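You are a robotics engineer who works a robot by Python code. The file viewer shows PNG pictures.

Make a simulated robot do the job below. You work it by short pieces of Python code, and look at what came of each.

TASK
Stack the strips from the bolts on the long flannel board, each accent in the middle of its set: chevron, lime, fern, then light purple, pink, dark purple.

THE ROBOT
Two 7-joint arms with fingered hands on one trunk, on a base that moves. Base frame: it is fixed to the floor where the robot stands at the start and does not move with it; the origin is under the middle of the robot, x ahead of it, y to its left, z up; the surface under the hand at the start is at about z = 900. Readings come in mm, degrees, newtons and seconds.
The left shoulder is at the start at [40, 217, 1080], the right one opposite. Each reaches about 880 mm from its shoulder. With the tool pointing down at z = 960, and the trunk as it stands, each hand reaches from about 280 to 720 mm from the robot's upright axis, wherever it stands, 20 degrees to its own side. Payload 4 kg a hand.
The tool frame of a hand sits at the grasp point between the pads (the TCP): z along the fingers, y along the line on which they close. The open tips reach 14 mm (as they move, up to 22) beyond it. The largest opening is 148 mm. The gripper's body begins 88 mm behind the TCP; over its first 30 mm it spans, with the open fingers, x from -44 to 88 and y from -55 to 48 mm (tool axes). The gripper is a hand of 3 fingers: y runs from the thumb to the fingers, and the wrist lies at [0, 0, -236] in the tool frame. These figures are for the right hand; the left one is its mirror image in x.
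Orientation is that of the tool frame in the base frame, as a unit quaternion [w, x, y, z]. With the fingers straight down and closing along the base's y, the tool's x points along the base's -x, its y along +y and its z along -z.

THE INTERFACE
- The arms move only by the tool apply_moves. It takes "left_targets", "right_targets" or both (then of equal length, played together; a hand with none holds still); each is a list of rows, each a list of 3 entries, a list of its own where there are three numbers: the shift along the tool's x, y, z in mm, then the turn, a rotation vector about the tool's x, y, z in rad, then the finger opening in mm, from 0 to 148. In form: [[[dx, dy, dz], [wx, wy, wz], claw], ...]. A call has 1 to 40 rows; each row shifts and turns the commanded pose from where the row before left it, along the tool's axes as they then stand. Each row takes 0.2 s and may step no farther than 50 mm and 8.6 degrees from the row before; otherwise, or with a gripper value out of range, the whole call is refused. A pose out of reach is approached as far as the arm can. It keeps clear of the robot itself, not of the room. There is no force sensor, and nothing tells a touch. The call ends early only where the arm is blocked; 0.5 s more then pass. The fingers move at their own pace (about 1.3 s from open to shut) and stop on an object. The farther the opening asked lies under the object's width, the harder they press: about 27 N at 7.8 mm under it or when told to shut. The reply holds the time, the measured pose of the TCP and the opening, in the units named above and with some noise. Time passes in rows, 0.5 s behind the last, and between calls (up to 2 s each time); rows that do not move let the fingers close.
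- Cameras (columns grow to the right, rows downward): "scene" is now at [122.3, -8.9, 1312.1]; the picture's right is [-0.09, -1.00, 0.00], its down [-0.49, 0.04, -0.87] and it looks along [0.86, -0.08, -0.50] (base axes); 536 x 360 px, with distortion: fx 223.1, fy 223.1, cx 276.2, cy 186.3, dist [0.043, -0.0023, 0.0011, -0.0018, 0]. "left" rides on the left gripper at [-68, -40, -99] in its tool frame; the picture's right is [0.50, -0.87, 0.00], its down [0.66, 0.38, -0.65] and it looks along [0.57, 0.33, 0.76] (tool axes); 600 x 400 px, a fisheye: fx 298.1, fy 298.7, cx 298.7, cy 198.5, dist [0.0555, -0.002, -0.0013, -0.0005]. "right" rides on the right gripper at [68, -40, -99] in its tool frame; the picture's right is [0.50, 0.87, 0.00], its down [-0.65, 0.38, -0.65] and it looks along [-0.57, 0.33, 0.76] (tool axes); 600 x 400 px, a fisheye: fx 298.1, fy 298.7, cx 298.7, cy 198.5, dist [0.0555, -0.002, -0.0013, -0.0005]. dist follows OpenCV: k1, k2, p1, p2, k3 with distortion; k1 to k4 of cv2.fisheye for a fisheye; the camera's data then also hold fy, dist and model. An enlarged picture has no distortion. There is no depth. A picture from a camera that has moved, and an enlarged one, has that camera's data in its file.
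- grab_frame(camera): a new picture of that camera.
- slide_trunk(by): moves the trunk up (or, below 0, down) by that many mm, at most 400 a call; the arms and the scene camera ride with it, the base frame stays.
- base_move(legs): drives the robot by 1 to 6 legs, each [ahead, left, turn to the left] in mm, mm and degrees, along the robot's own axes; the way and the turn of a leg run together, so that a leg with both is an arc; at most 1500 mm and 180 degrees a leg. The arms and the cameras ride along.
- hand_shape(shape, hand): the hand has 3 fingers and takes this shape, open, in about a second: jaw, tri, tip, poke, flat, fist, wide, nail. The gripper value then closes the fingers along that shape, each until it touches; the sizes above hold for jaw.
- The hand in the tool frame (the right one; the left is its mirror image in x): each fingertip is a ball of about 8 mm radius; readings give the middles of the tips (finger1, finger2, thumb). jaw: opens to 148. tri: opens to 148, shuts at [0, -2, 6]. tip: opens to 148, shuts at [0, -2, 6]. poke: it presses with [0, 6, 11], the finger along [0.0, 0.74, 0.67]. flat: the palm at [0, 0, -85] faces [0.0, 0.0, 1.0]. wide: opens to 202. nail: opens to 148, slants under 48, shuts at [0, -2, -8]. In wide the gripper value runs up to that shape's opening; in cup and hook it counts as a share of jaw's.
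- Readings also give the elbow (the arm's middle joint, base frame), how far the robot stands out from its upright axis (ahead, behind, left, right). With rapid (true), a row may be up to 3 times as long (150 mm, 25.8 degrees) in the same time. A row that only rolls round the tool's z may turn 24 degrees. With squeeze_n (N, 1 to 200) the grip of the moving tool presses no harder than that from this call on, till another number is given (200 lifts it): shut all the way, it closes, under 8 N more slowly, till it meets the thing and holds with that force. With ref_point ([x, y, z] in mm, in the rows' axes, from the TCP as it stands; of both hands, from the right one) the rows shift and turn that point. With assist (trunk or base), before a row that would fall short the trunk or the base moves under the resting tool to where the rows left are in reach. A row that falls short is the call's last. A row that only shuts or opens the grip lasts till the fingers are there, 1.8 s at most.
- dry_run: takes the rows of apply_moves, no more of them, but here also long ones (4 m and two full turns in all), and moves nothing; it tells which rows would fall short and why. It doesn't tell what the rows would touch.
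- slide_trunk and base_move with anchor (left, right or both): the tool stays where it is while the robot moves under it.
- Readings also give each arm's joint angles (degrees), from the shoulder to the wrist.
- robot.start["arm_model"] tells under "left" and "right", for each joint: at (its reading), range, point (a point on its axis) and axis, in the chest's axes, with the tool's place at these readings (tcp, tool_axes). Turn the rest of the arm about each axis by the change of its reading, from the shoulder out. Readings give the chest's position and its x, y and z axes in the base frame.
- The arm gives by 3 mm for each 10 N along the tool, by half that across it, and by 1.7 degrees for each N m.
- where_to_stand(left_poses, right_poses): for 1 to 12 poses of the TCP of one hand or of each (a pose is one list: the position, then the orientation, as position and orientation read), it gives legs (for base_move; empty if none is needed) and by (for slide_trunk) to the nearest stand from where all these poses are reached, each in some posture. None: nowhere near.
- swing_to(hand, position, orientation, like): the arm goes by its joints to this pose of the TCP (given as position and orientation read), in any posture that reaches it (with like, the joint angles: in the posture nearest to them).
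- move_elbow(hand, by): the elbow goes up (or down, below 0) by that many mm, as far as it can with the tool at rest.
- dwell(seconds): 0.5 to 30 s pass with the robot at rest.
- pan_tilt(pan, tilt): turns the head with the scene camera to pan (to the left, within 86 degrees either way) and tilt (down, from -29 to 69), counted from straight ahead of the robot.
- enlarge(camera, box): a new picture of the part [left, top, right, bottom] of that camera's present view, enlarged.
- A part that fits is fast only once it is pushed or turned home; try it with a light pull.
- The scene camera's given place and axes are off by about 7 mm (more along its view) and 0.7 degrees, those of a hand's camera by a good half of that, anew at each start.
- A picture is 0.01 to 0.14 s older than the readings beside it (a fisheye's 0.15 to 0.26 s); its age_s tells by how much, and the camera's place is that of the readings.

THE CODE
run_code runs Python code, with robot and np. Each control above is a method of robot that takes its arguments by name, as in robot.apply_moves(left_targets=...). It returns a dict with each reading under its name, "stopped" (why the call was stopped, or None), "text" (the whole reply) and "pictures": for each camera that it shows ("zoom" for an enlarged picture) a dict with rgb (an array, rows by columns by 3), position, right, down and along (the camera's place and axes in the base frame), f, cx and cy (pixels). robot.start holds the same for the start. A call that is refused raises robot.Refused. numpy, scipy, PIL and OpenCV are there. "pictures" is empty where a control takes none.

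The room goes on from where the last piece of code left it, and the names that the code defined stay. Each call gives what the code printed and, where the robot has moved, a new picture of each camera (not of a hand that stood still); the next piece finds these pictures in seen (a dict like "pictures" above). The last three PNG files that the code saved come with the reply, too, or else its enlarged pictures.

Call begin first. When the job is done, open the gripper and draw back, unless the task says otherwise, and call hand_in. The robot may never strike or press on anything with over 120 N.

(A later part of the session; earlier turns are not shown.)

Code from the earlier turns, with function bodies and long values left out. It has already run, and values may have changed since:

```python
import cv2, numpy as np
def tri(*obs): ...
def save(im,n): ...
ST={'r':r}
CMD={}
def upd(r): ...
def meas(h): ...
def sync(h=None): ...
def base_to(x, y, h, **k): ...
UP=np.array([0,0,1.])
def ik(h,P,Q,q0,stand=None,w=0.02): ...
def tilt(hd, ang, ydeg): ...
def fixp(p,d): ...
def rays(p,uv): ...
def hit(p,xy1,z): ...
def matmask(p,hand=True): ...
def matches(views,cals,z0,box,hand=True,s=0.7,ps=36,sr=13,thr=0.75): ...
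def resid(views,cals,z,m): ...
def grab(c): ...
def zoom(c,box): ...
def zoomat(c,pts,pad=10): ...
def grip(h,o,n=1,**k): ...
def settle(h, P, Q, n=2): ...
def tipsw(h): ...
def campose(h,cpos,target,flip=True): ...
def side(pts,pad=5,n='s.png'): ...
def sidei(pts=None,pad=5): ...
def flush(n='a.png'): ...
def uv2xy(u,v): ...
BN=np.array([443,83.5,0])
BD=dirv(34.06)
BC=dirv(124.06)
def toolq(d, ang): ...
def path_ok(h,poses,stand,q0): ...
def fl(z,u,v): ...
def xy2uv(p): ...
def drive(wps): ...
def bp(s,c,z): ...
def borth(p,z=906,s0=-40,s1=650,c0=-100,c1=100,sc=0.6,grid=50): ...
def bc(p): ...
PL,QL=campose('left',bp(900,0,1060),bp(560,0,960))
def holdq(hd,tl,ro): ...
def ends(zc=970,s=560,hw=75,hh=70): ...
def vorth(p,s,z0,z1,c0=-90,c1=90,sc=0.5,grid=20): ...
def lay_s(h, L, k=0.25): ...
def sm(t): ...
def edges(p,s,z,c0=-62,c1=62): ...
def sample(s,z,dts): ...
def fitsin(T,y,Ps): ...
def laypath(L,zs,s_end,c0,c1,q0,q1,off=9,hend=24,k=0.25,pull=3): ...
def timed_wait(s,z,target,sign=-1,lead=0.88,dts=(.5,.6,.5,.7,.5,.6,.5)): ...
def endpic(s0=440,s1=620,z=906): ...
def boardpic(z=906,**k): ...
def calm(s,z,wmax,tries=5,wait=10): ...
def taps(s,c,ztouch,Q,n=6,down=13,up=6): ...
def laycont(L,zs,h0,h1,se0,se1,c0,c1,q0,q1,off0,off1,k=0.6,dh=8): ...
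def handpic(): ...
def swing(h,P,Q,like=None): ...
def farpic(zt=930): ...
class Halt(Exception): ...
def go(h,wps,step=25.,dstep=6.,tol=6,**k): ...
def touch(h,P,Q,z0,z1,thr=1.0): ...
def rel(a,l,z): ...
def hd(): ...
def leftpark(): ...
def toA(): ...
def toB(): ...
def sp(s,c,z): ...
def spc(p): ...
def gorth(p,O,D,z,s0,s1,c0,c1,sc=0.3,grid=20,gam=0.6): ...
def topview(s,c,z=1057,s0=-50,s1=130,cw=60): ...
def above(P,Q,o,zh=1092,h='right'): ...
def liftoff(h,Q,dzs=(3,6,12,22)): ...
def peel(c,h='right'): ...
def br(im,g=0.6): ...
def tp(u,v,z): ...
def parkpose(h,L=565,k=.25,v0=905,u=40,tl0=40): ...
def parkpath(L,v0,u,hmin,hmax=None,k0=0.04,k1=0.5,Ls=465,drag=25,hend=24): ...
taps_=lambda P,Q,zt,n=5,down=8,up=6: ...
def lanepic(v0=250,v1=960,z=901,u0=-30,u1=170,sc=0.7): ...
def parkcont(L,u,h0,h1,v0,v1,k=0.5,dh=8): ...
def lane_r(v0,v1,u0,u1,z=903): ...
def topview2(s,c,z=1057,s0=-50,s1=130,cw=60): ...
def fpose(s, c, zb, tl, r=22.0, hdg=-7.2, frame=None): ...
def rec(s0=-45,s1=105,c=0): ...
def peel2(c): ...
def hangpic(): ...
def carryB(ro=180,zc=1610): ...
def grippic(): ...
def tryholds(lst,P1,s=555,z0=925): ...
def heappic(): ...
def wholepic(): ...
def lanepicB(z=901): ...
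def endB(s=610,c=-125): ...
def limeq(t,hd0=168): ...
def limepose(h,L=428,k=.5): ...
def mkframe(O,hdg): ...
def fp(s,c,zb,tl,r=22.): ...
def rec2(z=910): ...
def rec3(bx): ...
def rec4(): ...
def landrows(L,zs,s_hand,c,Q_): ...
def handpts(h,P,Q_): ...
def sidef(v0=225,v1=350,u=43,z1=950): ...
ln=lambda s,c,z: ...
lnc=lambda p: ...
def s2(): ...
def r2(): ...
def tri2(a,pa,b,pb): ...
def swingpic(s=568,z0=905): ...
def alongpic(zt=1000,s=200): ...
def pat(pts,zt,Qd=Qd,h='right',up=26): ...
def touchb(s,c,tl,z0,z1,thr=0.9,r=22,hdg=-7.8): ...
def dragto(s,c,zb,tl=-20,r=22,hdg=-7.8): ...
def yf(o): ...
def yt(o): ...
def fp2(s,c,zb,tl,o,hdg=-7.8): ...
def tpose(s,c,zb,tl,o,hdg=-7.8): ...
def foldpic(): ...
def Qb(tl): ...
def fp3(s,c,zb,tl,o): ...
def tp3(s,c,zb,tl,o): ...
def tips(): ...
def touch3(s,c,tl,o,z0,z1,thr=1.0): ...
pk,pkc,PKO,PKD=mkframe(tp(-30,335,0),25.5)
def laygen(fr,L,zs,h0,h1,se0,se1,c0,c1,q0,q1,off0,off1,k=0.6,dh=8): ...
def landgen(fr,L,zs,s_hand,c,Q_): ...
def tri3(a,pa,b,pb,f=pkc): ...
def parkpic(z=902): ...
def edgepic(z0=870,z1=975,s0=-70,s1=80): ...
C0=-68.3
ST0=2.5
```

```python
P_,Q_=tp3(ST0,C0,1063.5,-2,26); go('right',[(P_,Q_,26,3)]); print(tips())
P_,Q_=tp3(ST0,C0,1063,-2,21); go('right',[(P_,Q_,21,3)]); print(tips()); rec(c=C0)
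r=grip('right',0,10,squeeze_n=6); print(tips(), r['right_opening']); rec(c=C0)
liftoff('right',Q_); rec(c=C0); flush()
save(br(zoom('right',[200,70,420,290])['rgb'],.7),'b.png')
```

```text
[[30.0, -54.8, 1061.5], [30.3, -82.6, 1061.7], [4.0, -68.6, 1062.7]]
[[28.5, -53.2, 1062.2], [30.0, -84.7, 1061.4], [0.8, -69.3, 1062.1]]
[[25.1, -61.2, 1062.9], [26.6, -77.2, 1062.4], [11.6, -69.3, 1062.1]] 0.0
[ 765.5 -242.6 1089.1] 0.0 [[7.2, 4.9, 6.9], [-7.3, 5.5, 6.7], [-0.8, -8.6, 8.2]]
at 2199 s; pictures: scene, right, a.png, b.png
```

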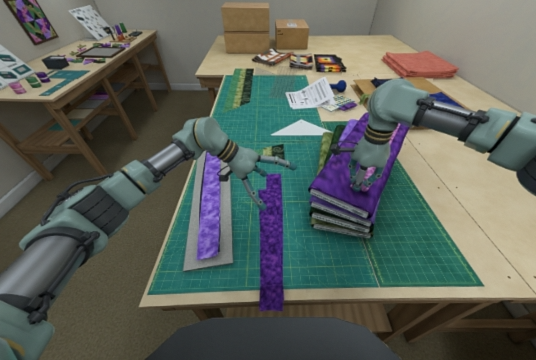

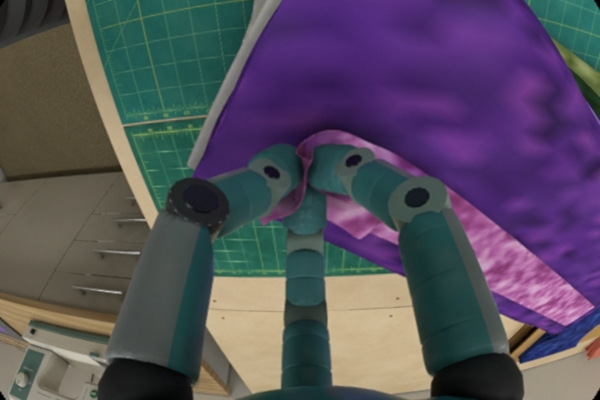

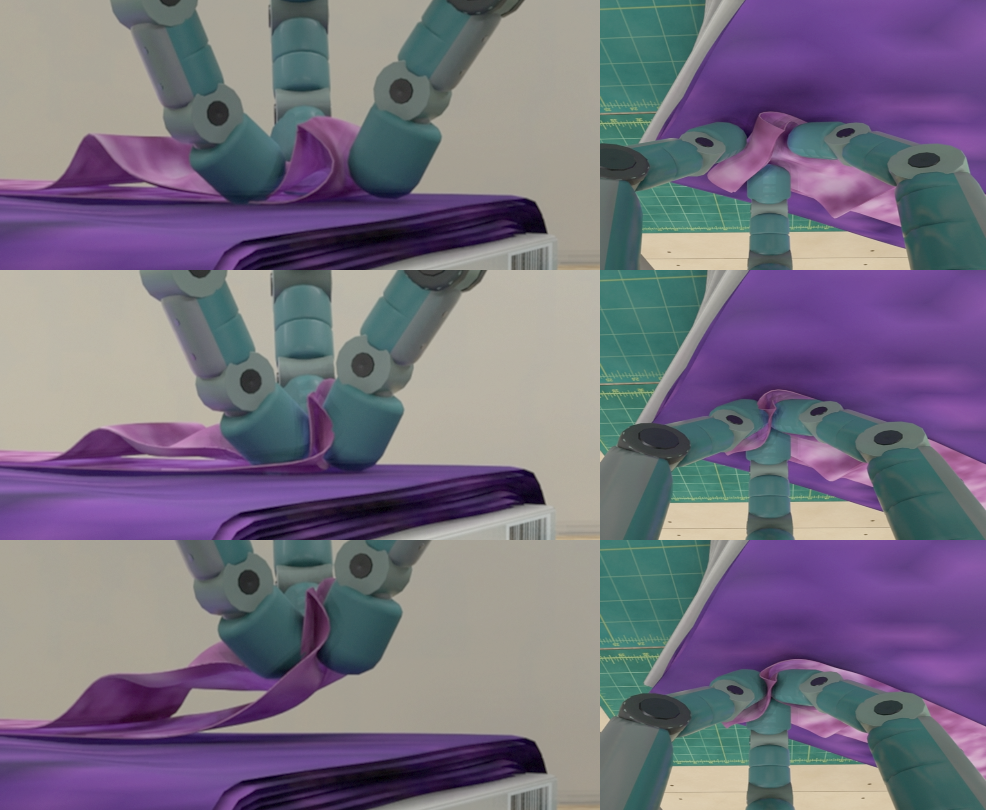

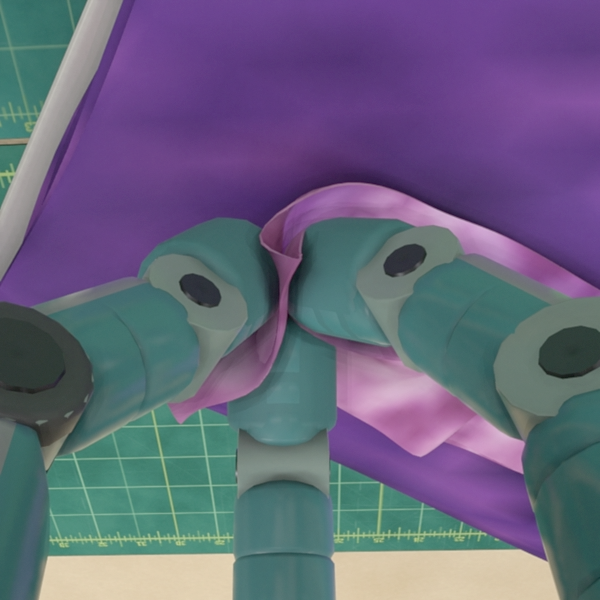

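```python
go('right',[(sp(35,C0,1160),holdq(-7.2,0,180)),(sp(55,C0,1250),holdq(-7.2,0,180)),(sp(105,C0,1410),holdq(-7.2,32,180)),(sp(160,C0,1620),holdq(-7.2,70,180))],step=9,dstep=3)
robot.dwell(seconds=1)
z=zoomat('scene',[sp(-40,-20,1050),sp(-40,-125,1050),sp(560,-20,1055),sp(560,-125,1055),sp(170,-70,1200)],3); save(br(z['rgb'],.8),'b.png'); print(ST['r']['right_fingertips'],ST['r']['right_joint angles'])
z=zoomat('left',[sp(50,-70,1040),sp(300,-70,1040),sp(170,-70,1250)],3); save(br(z['rgb'][::-1,::-1],.7),'a.png')
```

```text
[[7.2, 4.9, 6.9], [-7.6, 6.2, 7.0], [-0.8, -8.6, 8.2]] [127.4, 24.8, -83.9, 63.2, 83.0, -112.4, 91.9]
at 2215 s; pictures: scene, right, b.png, a.png
```

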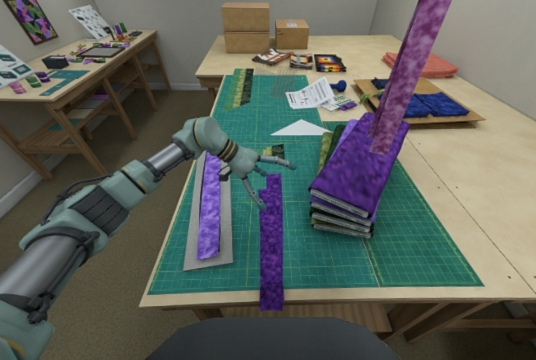

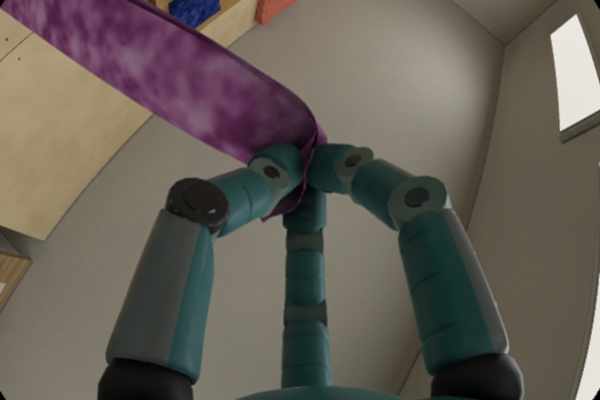

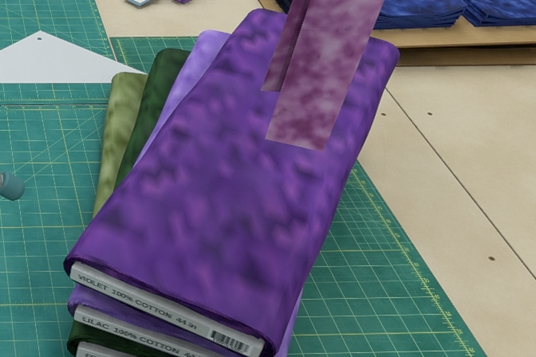

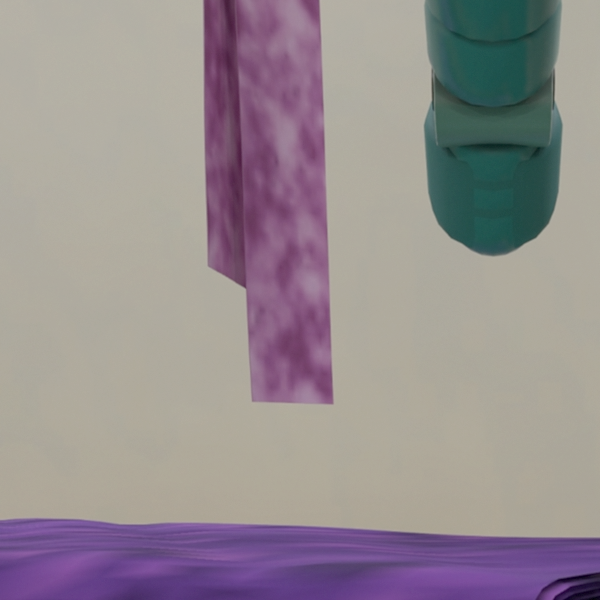

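```python
carryB(180,1610)
upd(robot.pan_tilt(pan=5,tilt=52))
r=base_to(*uv2xy(330,-350),-61.5,anchor='left'); sync('left'); sync('right')
def boardpic2(z=902,c0=-200,c1=90):
    a=zoomat('scene',[bp(-30,c0,z),bp(-30,c1,z),bp(640,c0,z),bp(640,c1,z)],2); return gorth(a,BN,BD,z,-40,650,c0,c1,sc=0.6,grid=50,gam=.8)
save(boardpic2(),'a.png'); print(ST['r']['right_joint angles'], bc(meas('right')[0]))
```

```text
at [ 303.  -357.2] [439.7, 652.8, -61.3] 2244.6
[134.3, 24.9, -76.8, 92.6, 110.0, -115.8, 102.9] [ 193.2  -81.8 1607.7]
at 2251 s; pictures: scene, right, left, a.png
```

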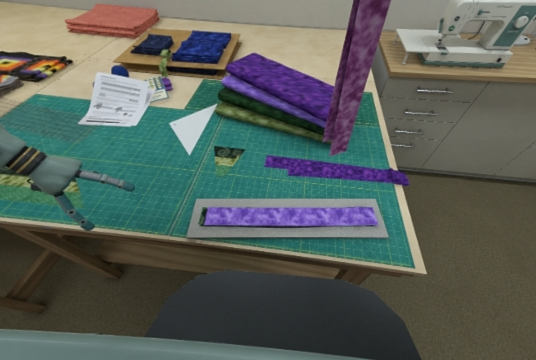

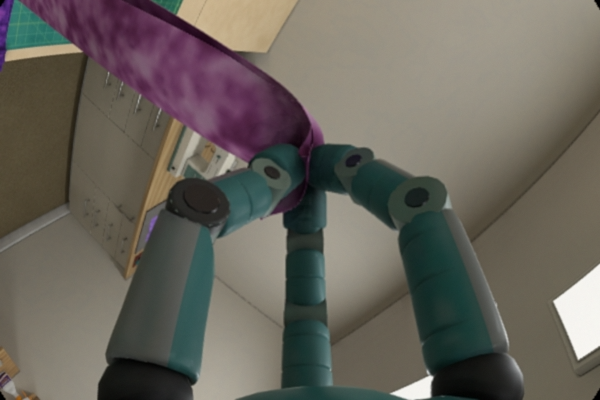

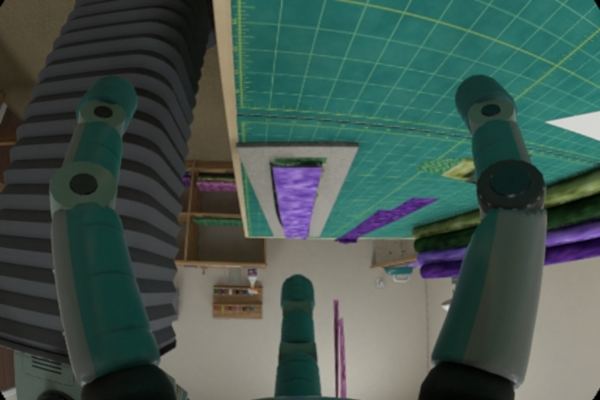

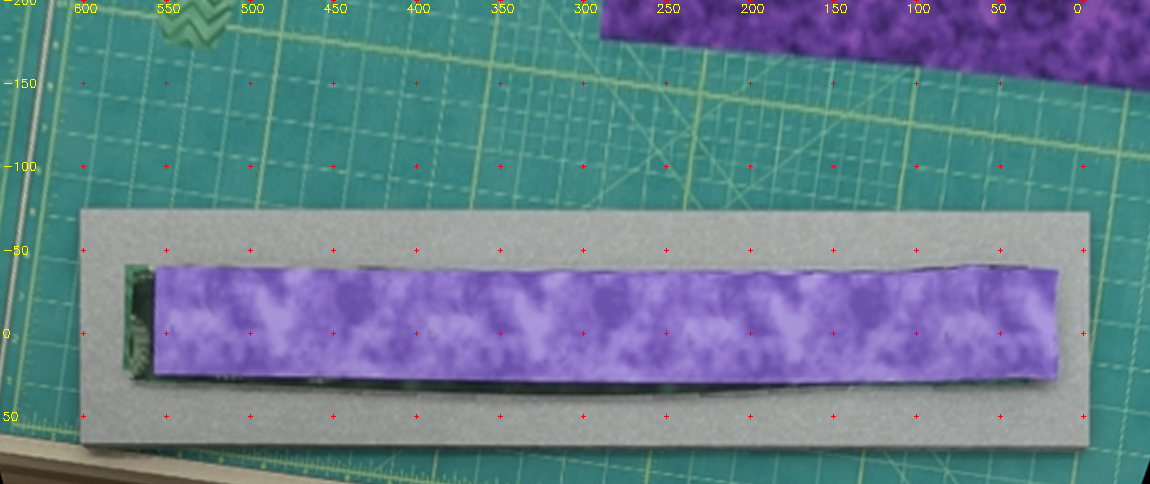

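```python
go('right',[(bp(400,-100,1560),holdq(-20,60,180)),(bp(480,-115,1510),holdq(10,56,180)),(bp(530,-118,1455),holdq(30,52,180))],step=7,dstep=2)
robot.dwell(seconds=2)
box=[bp(470,-190,890),bp(610,-50,890),bp(470,-50,1020),bp(610,-190,1020),bp(470,-50,890),bp(610,-190,890)]
def two(box,g=.8):
    a=zoomat('scene',box,0); b=zoomat('left',box,0); A=np.zeros((600,536,3),np.uint8); A[:357]=a['rgb']; return a,b,br(np.hstack([b['rgb'][::-1,::-1],A]),g)
a,b,im=two(box); save(im,'a.png'); print(ST['r']['right_joint angles'], bc(meas('right')[0]))
```

```text
[109.2, -17.5, -41.5, 25.1, 127.3, -103.3, -8.0] [ 530.3 -120.5 1455.9]
at 2268 s; pictures: scene, right, a.png
```

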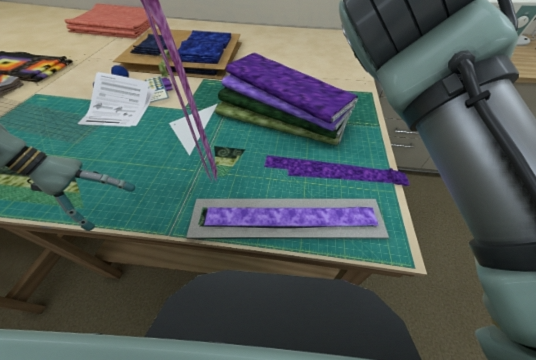

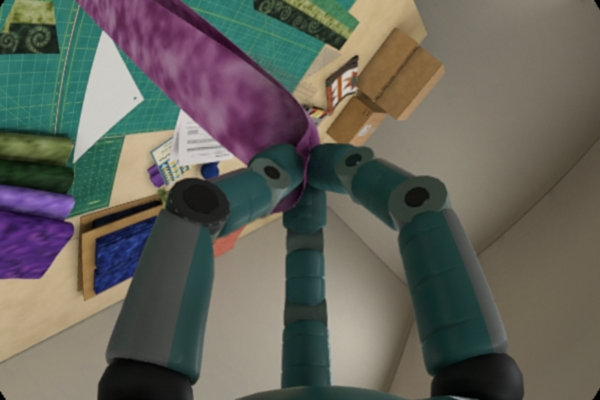

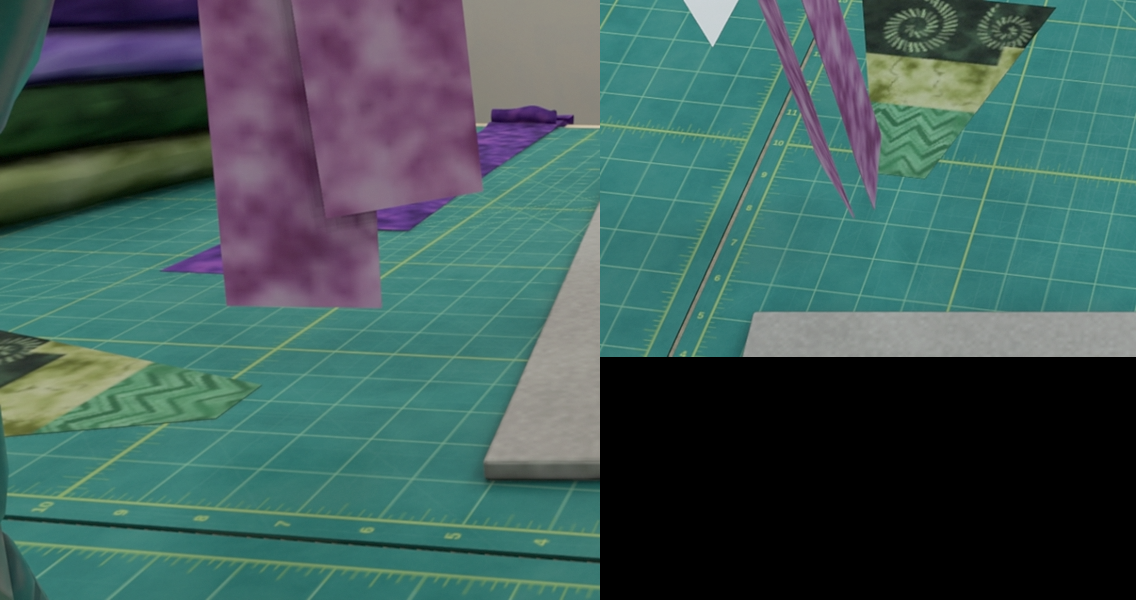

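```python
e1,e2,e3=tri2(a,(881,140),b,(228,304)), tri2(a,(875,208),b,(381,308)), tri2(a,(853,217),b,(483,191)); print(e1,e2,e3)
L=1455.9-(e1[0][2]+e2[0][2])/2; print(L)
```

```text
(array([ 539.5, -169.8,  938.7]), [2.0, 2.0]) (array([ 535.1, -118.9,  937. ]), [0.1, 0.1]) (array([532. , -80.3, 978.3]), [0.6, 0.6])
518.0500000000001
at 2268 s; pictures: none, as the robot has not moved
```

```python
L=518; ZS=900.5; Qh=holdq(28,52,180)
go('right',[(bp(535,-106,1436),Qh,None,10)])
go('right',landrows(L,ZS,535,-106,Qh))
go('right',laycont(L,ZS,L-56,250,548,545,-106,-110,(28,52,180),(32,50,180),548-421-lay_s(L-56,L,.5),10,k=.5))
a0=boardpic2()
go('right',laycont(L,ZS,250,26,545,543,-110,-110,(32,50,180),(34,48,180),10,3,k=.5))
robot.dwell(seconds=.5)
save(np.vstack([a0,boardpic2()]),'a.png'); print(ST['r']['right_joint angles'], bc(meas('right')[0])); save(grippic(),'b.png')
```

```text
Traceback (most recent call last):
  File "code247", line 7, in <module>
    go('right',laycont(L,ZS,250,26,545,543,-110,-110,(32,50,180),(34,48,180),10,3,k=.5))
    ~~^^^^^^^^^^^^^^^^^^^^^^^^^^^^^^^^^^^^^^^^^^^^^^^^^^^^^^^^^^^^^^^^^^^^^^^^^^^^^^^^^^
  File "code74", line 9, in go
    raise Halt(t_[:300])
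Halt: right hand would fall short: row 26, 27, 28 (row 26: the arm is stretched; short by 7.0 mm and 0.0 degrees; the last pose is in reach with the trunk moved by -50.0 mm; with assist the robot looks for a place from which the rows are in reach)
right fingertips at the last pose, as now bent (base frame
at 2280 s; pictures: scene, right, 3086_zoom.png
```

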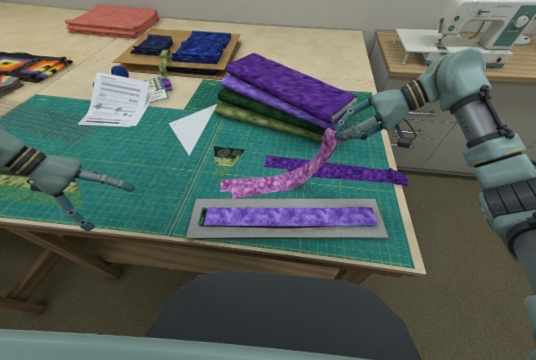

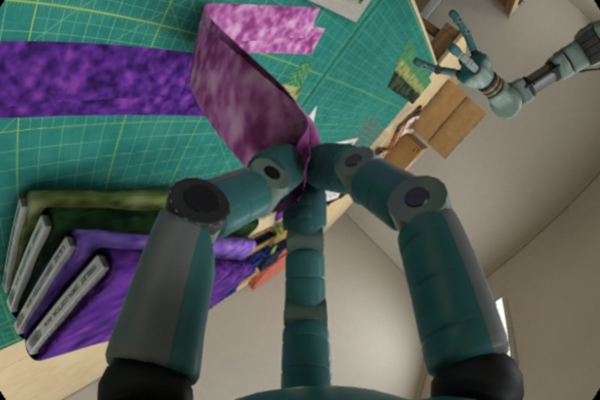

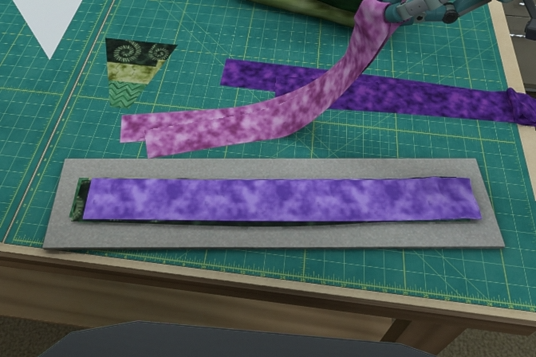

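```python
r=upd(robot.slide_trunk(by=-100,anchor='both')); print(r['stopped']); sync('left'); sync('right')
go('right',laycont(L,ZS,250,26,545,543,-110,-110,(32,50,180),(34,48,180),10,3,k=.5))
robot.dwell(seconds=.5)
save(boardpic2(),'a.png'); print(ST['r']['right_joint angles'], bc(meas('right')[0])); save(grippic(),'b.png')
```

```text
None
[59.7, 32.1, -34.3, 42.2, 135.3, -122.6, -51.5] [  27.8 -111.3  927. ]
at 2289 s; pictures: scene, right, a.png, b.png
```

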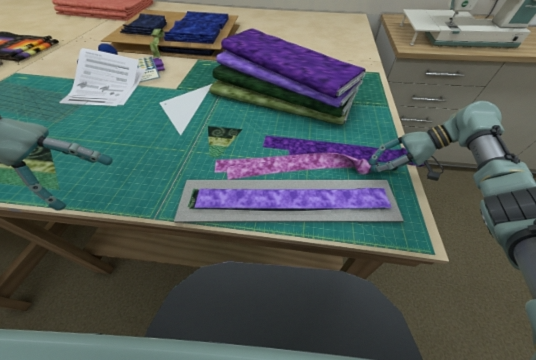

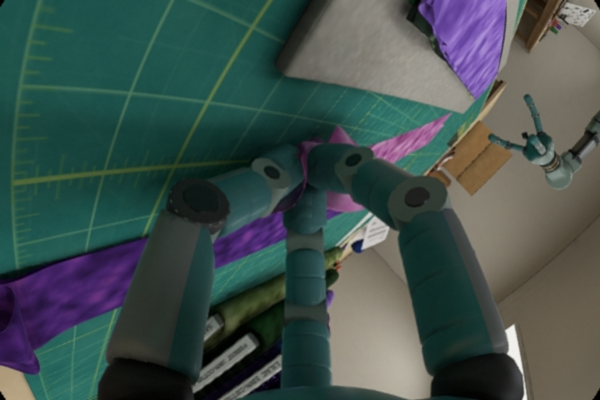

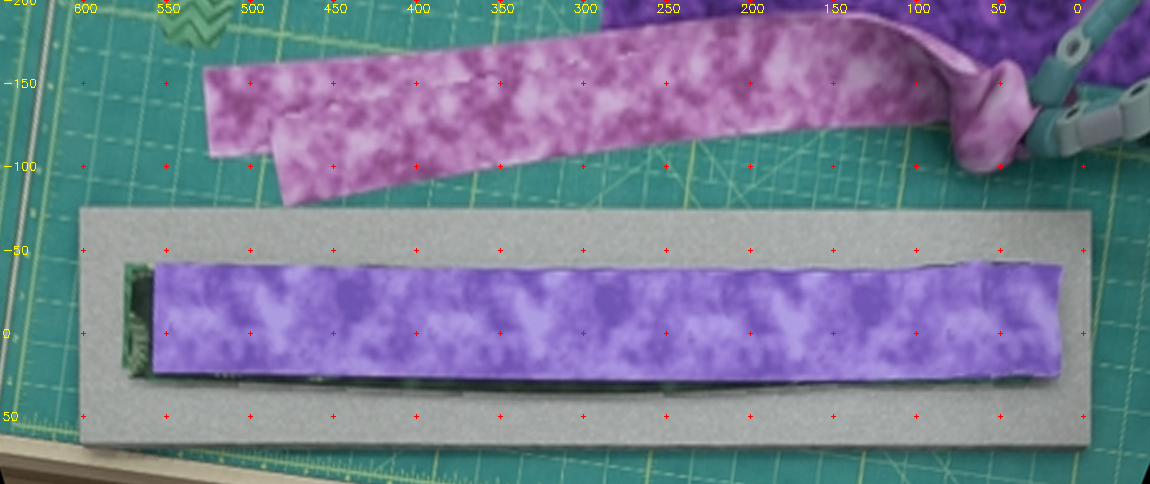

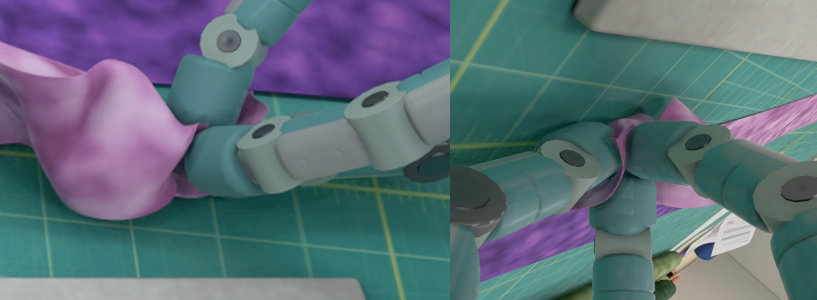

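```python
Qe=holdq(34,48,180)
go('right',[(bp(10,-104,935),Qe),(bp(-8,-102,930),Qe)],step=4)
robot.dwell(seconds=.5)
def gp2():
    p=meas('right')[0]; z=zoomat('scene',[p+BD*90+UP*35,p-BD*45-UP*50],3)['rgb']; z2=zoom('right',[180,60,440,260])['rgb']
    z3=zoomat('left',[p+BC*60+UP*50,p-BC*60-UP*35],3)['rgb'][::-1,::-1][100:500]
    return np.hstack([br(cv2.resize(z,(450,300)),.7),br(cv2.resize(z2,(390,300)),.6),br(cv2.resize(z3,(450,300)),.7)])
save(boardpic2(),'a.png'); print(bc(meas('right')[0])); save(gp2(),'b.png')
```

```text
[  -6.5 -102.8  929.7]
at 2292 s; pictures: scene, right, a.png, b.png
```

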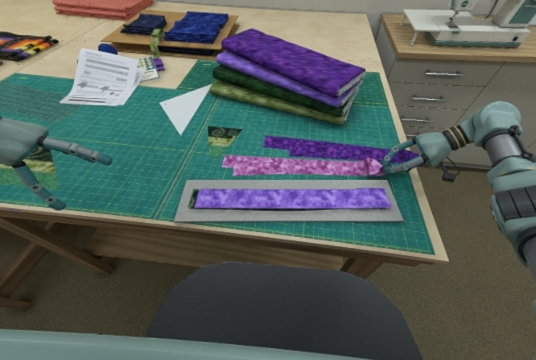

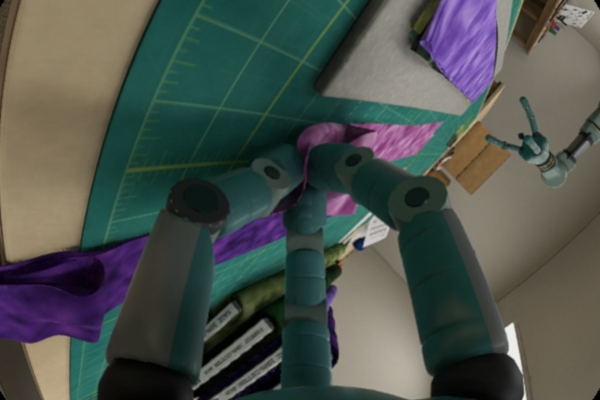

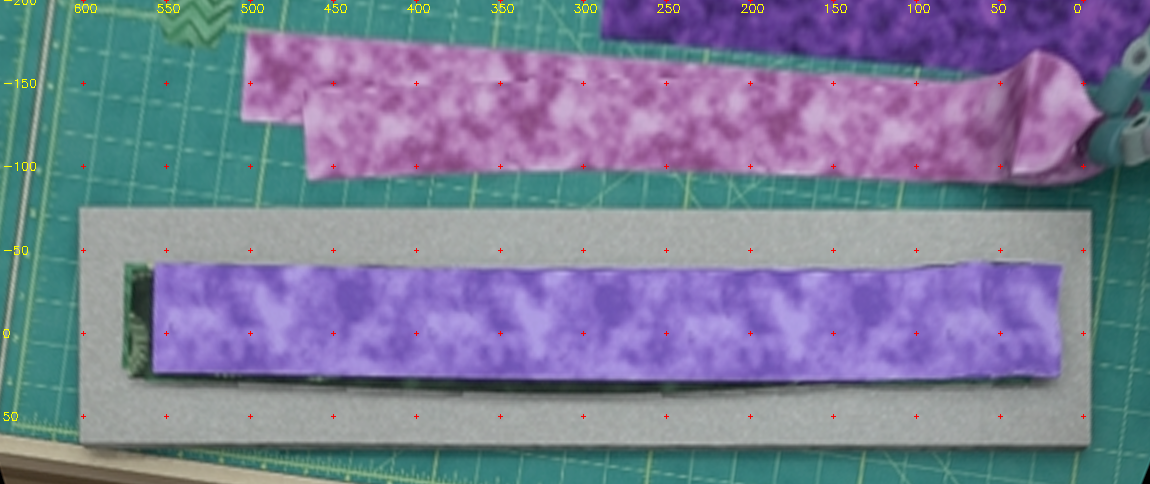

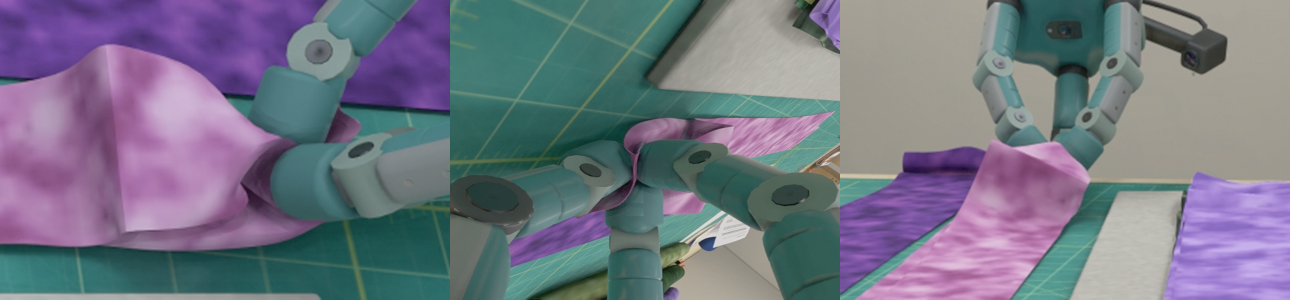

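```python
o=[]
go('right',[(bp(-5,-102,928),Qe)],step=3)
grip('right',14,3); o.append(gp2())
grip('right',22,3); robot.dwell(seconds=.5); o.append(gp2())
save(np.vstack(o),'a.png'); print(ST['r']['right_fingertips'])
```

```text
[[16.2, 9.8, 5.6], [-16.2, 8.1, 6.3], [-0.3, -19.4, 5.8]]
at 2296 s; pictures: scene, right, a.png
```

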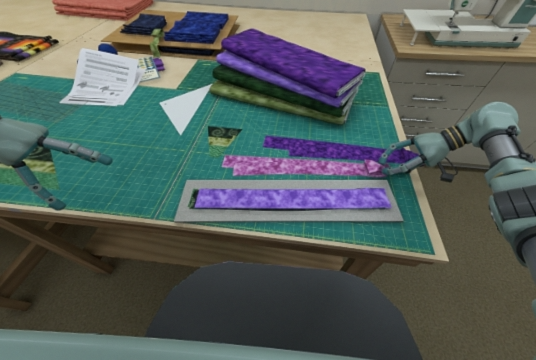

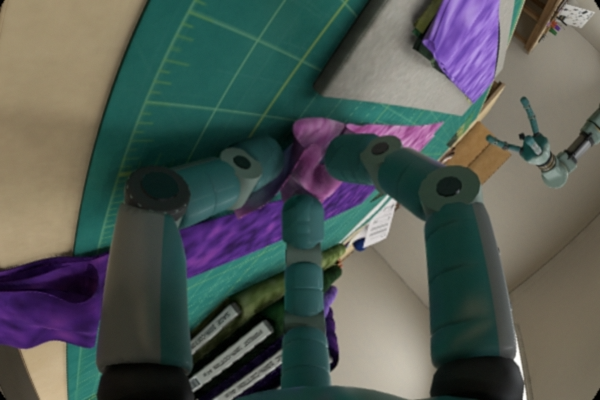

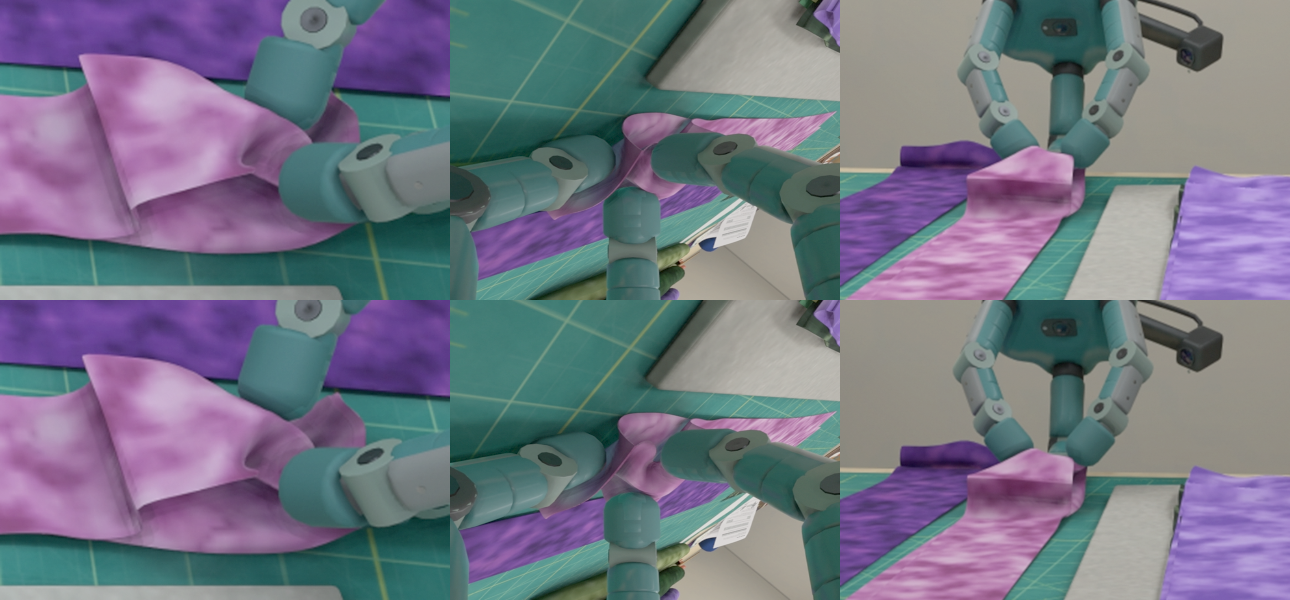

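```python
PLS,QLS=campose('left',bp(90,210,1005),bp(10,-105,955)); hp=handpts('left',PLS,QLS); print([np.round(bc(t)).tolist() for t in hp]); print(ik('left',PLS,QLS,ST['r']['left_joint angles']))
print([np.round(bc(t)).tolist() for t in handpts('right',*meas('right'))])
```

```text
[[42.0, 25.0, 1030.0], [-3.0, 134.0, 950.0], [134.0, 99.0, 950.0], [90.0, 210.0, 1005.0], [98.0, 228.0, 990.0], [96.0, 238.0, 1160.0], [44.0, 112.0, 1097.0], [45.0, 47.0, 1072.0], [-6.0, 167.0, 983.0], [149.0, 129.0, 982.0]]
(array([  81.9,  -20. ,  -88.8,   89.6, -161. ,  114. ,  169. ]), np.float64(48.80337200680096), 3.000000000002018)
[[29.0, -31.0, 953.0], [28.0, -173.0, 954.0], [-54.0, -102.0, 862.0], [-103.0, -33.0, 964.0], [-114.0, -13.0, 953.0], [-178.0, -100.0, 1086.0], [-46.0, -145.0, 1030.0], [0.0, -23.0, 990.0], [-1.0, -181.0, 990.0], [-94.0, -101.0, 887.0]]
at 2296 s; pictures: none, as the robot has not moved
```

```python
save(br(zoom('right',[230,90,400,240])['rgb'],.6),'a.png')
p=meas('right')[0]; z=zoomat('scene',[p+BD*70+UP*25,p-BD*30-UP*45],3)['rgb']; save(br(z,.7),'b.png')
```

```text
at 2296 s; pictures: a.png, b.png
```

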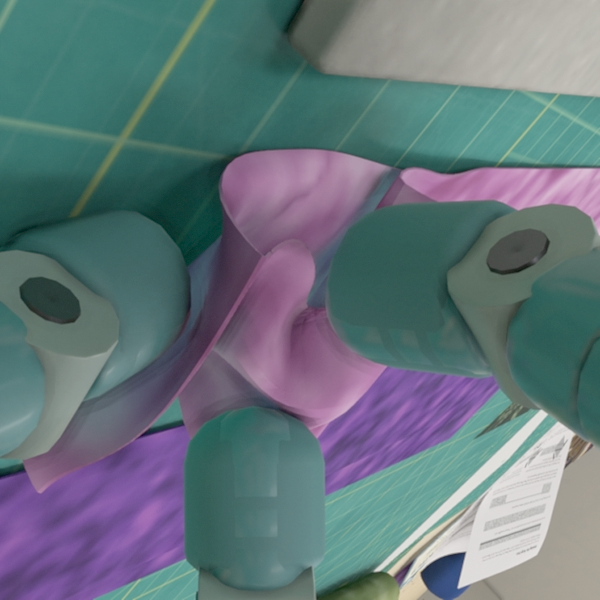

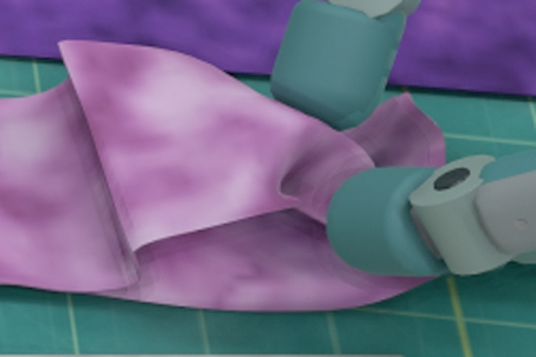

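```python
P1,Q1=CMD['right']; zt=Q1.apply([0,0,1.])
go('right',[(P1-BD*8+UP*2.5,holdq(34,52,180))],step=2,dstep=1)
robot.dwell(seconds=.5)
def gp3():
    p=meas('right')[0]; z=zoomat('scene',[p+BD*70+UP*25,p-BD*30-UP*45],3)['rgb']
    return np.hstack([br(cv2.resize(zoom('right',[230,90,400,240])['rgb'],(400,357)),.6),br(z,.7)])
o=[gp3()]
grip('right',16,3,squeeze_n=6); o.append(gp3()); print(ST['r']['right_fingertips'])
save(np.vstack(o),'a.png')
```

```text
[[12.6, 7.7, 5.9], [-13.1, 8.1, 6.6], [0.1, -15.2, 6.0]]
at 2300 s; pictures: scene, right, a.png
```

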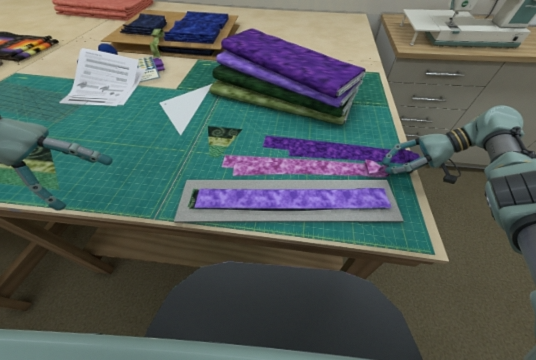

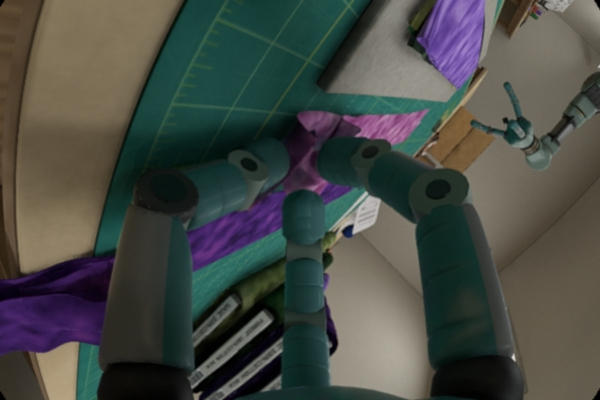

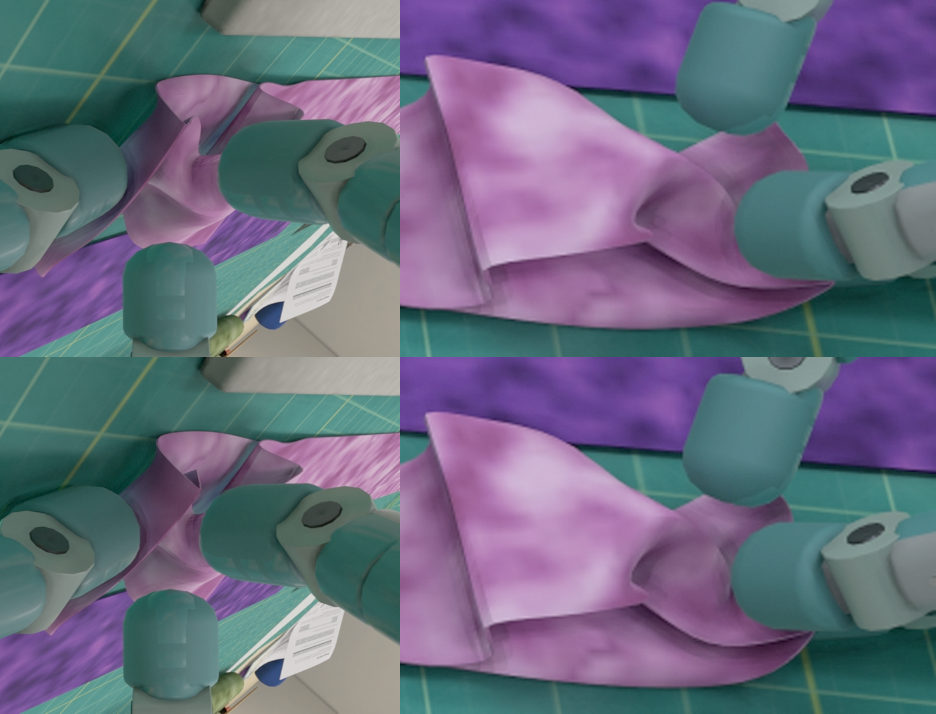

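```python
grip('right',9,4,squeeze_n=6); o=[gp3()]; print(ST['r']['right_fingertips'])
P1,Q1=CMD['right']; zt=Q1.apply([0,0,1.])
go('right',[(P1+zt*7,Q1)],step=2); o.append(gp3()); print(ST['r']['right_fingertips'], bc(meas('right')[0]))
save(np.vstack(o),'a.png')
```

```text
[[9.6, 5.4, 5.5], [-8.7, 4.7, 4.1], [0.1, -10.8, 4.8]]
[[9.5, 6.1, 5.3], [-11.3, 5.7, 6.1], [0.5, -12.2, 4.8]] [  -7.5 -102.9  924.9]
at 2303 s; pictures: scene, right, a.png
```

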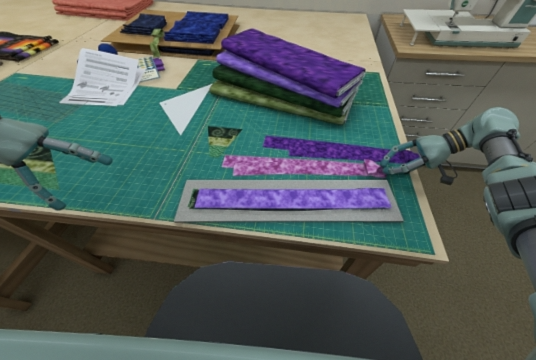

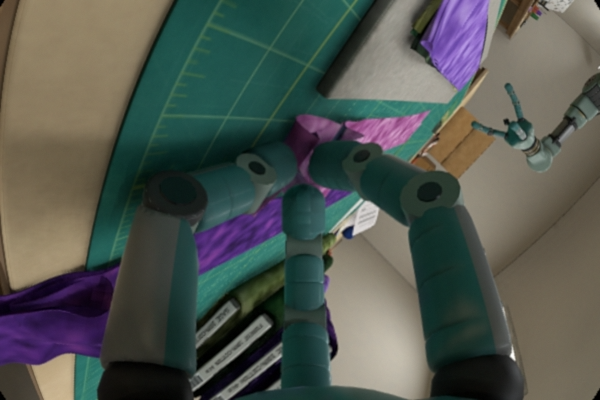

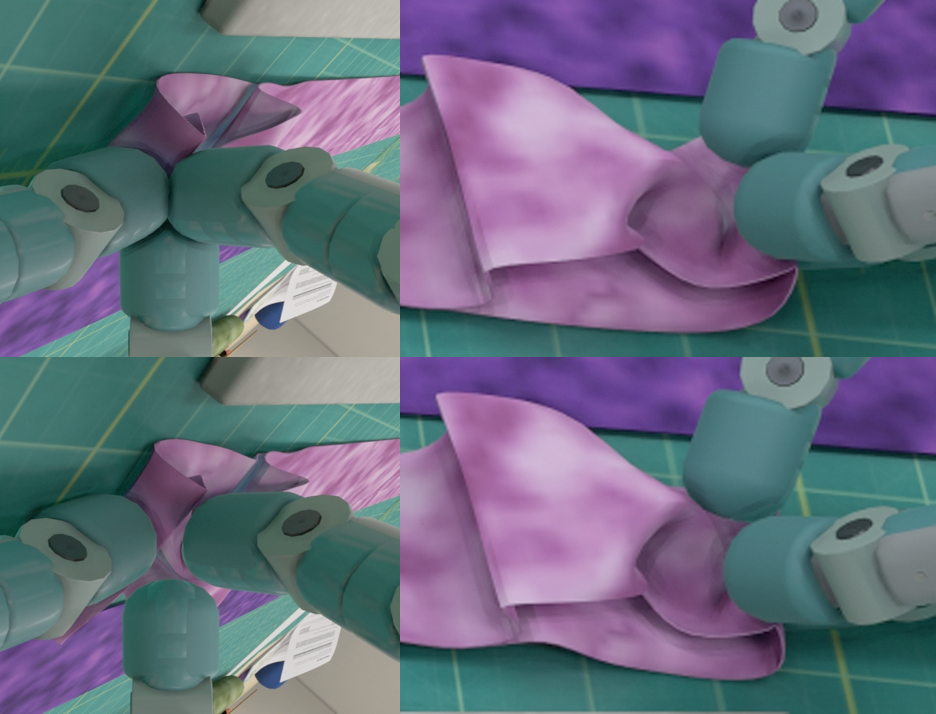

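```python
P1,Q1=CMD['right']; zt=Q1.apply([0,0,1.])
go('right',[(P1-zt*25,Q1,20)],step=4)
go('right',[(bp(-20,-105,975),holdq(34,35,180),110)],step=10)
robot.dwell(seconds=.5)
box=[bp(-25,-145,900),bp(-25,-65,900),bp(70,-145,930),bp(70,-65,900)]
zr=zoomat('right',box,3); zs=zoomat('scene',box,3); zl=zoomat('left',box,3)
A=np.zeros((600,536,3),np.uint8); A[:357]=zs['rgb']; A[357:]=cv2.resize(zl['rgb'][::-1,::-1][160:432],(536,243))
save(br(np.hstack([zr['rgb'],A]),.7),'a.png')
```

```text
at 2307 s; pictures: scene, right, a.png
```

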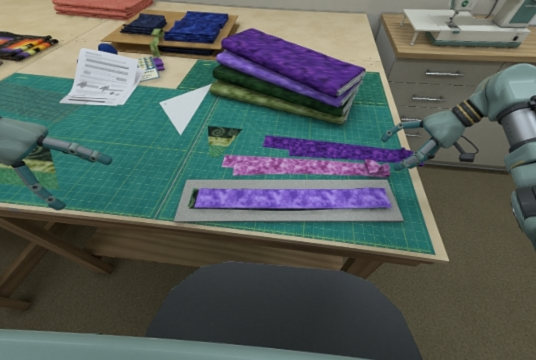

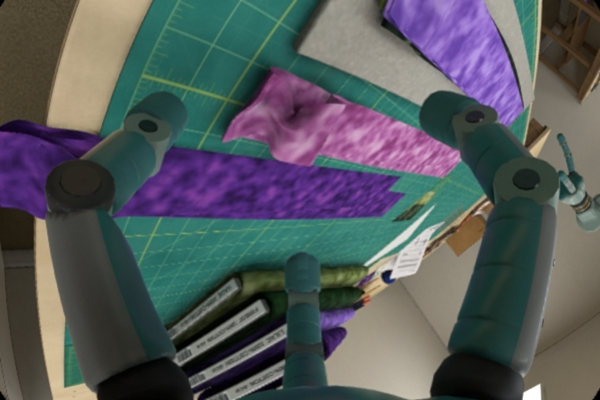

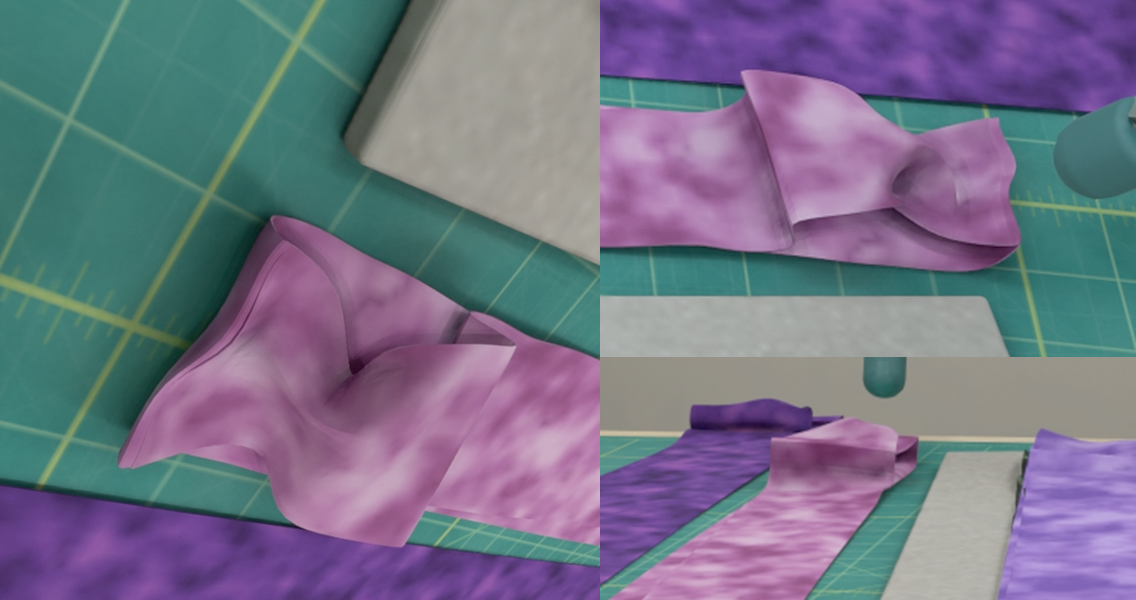

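```python
def tri4(a,pa,b,pb,f=bc):
    X,e=tri((a,pa[0]-600,pa[1]),(b,pb[0],pb[1])); return np.round(f(X),1),e
print(tri4(zs,(1019,245),zr,(275,217)), tri4(zs,(998,118),zr,(120,467)), tri4(zs,(792,222),zr,(515,346)), tri4(zs,(741,71),zr,(403,547)), tri4(zs,(893,195),zr,(352,372)))
print(bc(pk(-3,0,900)), bc(pk(-3,120,900)))
q0=ST['r']['left_joint angles']; print(q0, ST['r']['trunk travel left (down, up)'])
for hdg in (214,250,280):
  for tl in (15,30):
    for ro in (0,90,180,-90):
        q,e,m=ik('left',bp(150,-125,917),holdq(hdg,tl,ro),q0); q2,e2,m2=ik('left',bp(220,-128,917),holdq(hdg,tl,ro),q)
        if e<2 and e2<2: print(hdg,tl,ro,np.round(q),round(m),round(m2))
```

```text
(array([-12.5, -81.3, 912.5]), [0.7, 0.7]) (array([ -21.3, -129.8,  913.9]), [1.1, 1.1]) (array([ 50.4, -86.6, 918.6]), [1.0, 1.0]) (array([  52.7, -138.6,  924.1]), [1.2, 1.2]) (array([  17.1, -101.4,  914. ]), [1.8, 1.8])
[-119.1 -161.   900. ] [-101.3  -42.3  900. ]
[78.9, 81.9, -78.5, 82.2, -92.2, 105.5, 1.3] [-399.0, 106.0]
214 15 0 [  82.  -12.  -94.   36. -108.   84.  -62.] 11 25
214 15 180 [  79.  -12.  -83.   36. -121.   89.  116.] 11 25
214 15 -90 [  81.  -12.  -89.   36. -113.   86.   27.] 11 25
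214 30 0 [  77.   -1.  -85.   52. -105.   71.  -57.] 22 34
214 30 180 [  71.   -2.  -71.   52. -122.   81.  119.] 21 32
214 30 -90 [  75.   -1.  -81.   52. -111.   75.   32.] 22 33
250 15 0 [  83.   -9.  -94.   51. -120.   81.  -11.] 14 27
250 15 90 [ 80.  -9. -89.  51. 102. -84. 126.] 14 27
250 15 180 [  72.  -10.  -71.   51. -149.   97.  159.] 13 12
250 15 -90 [  79.   -9.  -85.   51. -131.   87.   76.] 14 27
250 30 0 [  76.    2.  -88.   72. -135.   69.    6.] 25 30
250 30 90 [  87.    1. -106.   72.   91.  -54.  135.] 24 34
250 30 180 [  61.   -2.  -61.   72. -161.   90.  165.] 3 5
250 30 -90 [  67.    1.  -73.   72. -149.   82.   85.] 15 16
280 15 0 [  83.  -12.  -96.   51. -129.   85.   22.] 11 24
280 15 90 [  86.  -12. -103.   51. -119.   80.  -65.] 11 23
280 15 -90 [  78.  -12.  -84.   51. -144.   94.  107.] 11 20
280 30 0 [  77.   -4.  -92.   72. -153.   84.   40.] 11 10
280 30 90 [  86.   -5. -106.   72. -138.   72.  -39.] 18 23
280 30 -90 [  72.   -4.  -84.   72. -161.   90.  123.] 3 3
at 2307 s; pictures: none, as the robot has not moved
```

```python
Qp=holdq(34,15,180)
go('right',[(bp(-12,-106,965),Qp,0)],step=15); grip('right',0,4,squeeze_n=6); settle('right',bp(-10,-106,945),Qp)
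for z in (925,919,917,916,915):
    go('right',[(bp(-10,-106,z),Qp)],step=5); e=bc(meas('right')[0]); print(z,np.round(e,1))
    if e[2]-z>1.6: break
QLd=holdq(214,30,0)
def lp(s,c,zb,o=16,Q_=None,fr=None):
    Q_=QLd if Q_ is None else Q_
    return (fr or bp)(s,c,zb)-Q_.apply([0,yf(o),6]),Q_
go('left',[(PL+UP*60,QL,60),(lp(330,-124,1010)[0],QLd,10),(*lp(150,-124,950),10)],step=25); grip('left',16,3,squeeze_n=6); settle('left',*lp(150,-124,935))
for zb in (918,913,912,911,910,909):
    go('left',[lp(150,-124,zb)],step=5); e=meas('left')[0][2]-CMD['left'][0][2]; print(zb,round(e,1),[np.round(bc(t),1).tolist() for t in tipsw('left')])
    if e>0.9: break
box=[bp(-30,-150,900),bp(-30,-65,900),bp(200,-150,940),bp(200,-65,900)]
save(br(zoomat('scene',box,3)['rgb'],.7),'a.png')
```

```text
925 [ -12.  -105.7  923.6]
919 [ -11.5 -107.2  918.7]
917 [ -12.  -107.3  918.3]
916 [ -10.7 -108.   918.7]
918 -0.9 [[148.9, -138.1, 917.8], [149.2, -111.4, 916.9], [128.1, -123.8, 928.0]]
913 0.9 [[148.6, -138.5, 914.6], [149.0, -111.8, 913.7], [127.9, -124.2, 924.8]]
at 2326 s; pictures: scene, right, left, a.png
```

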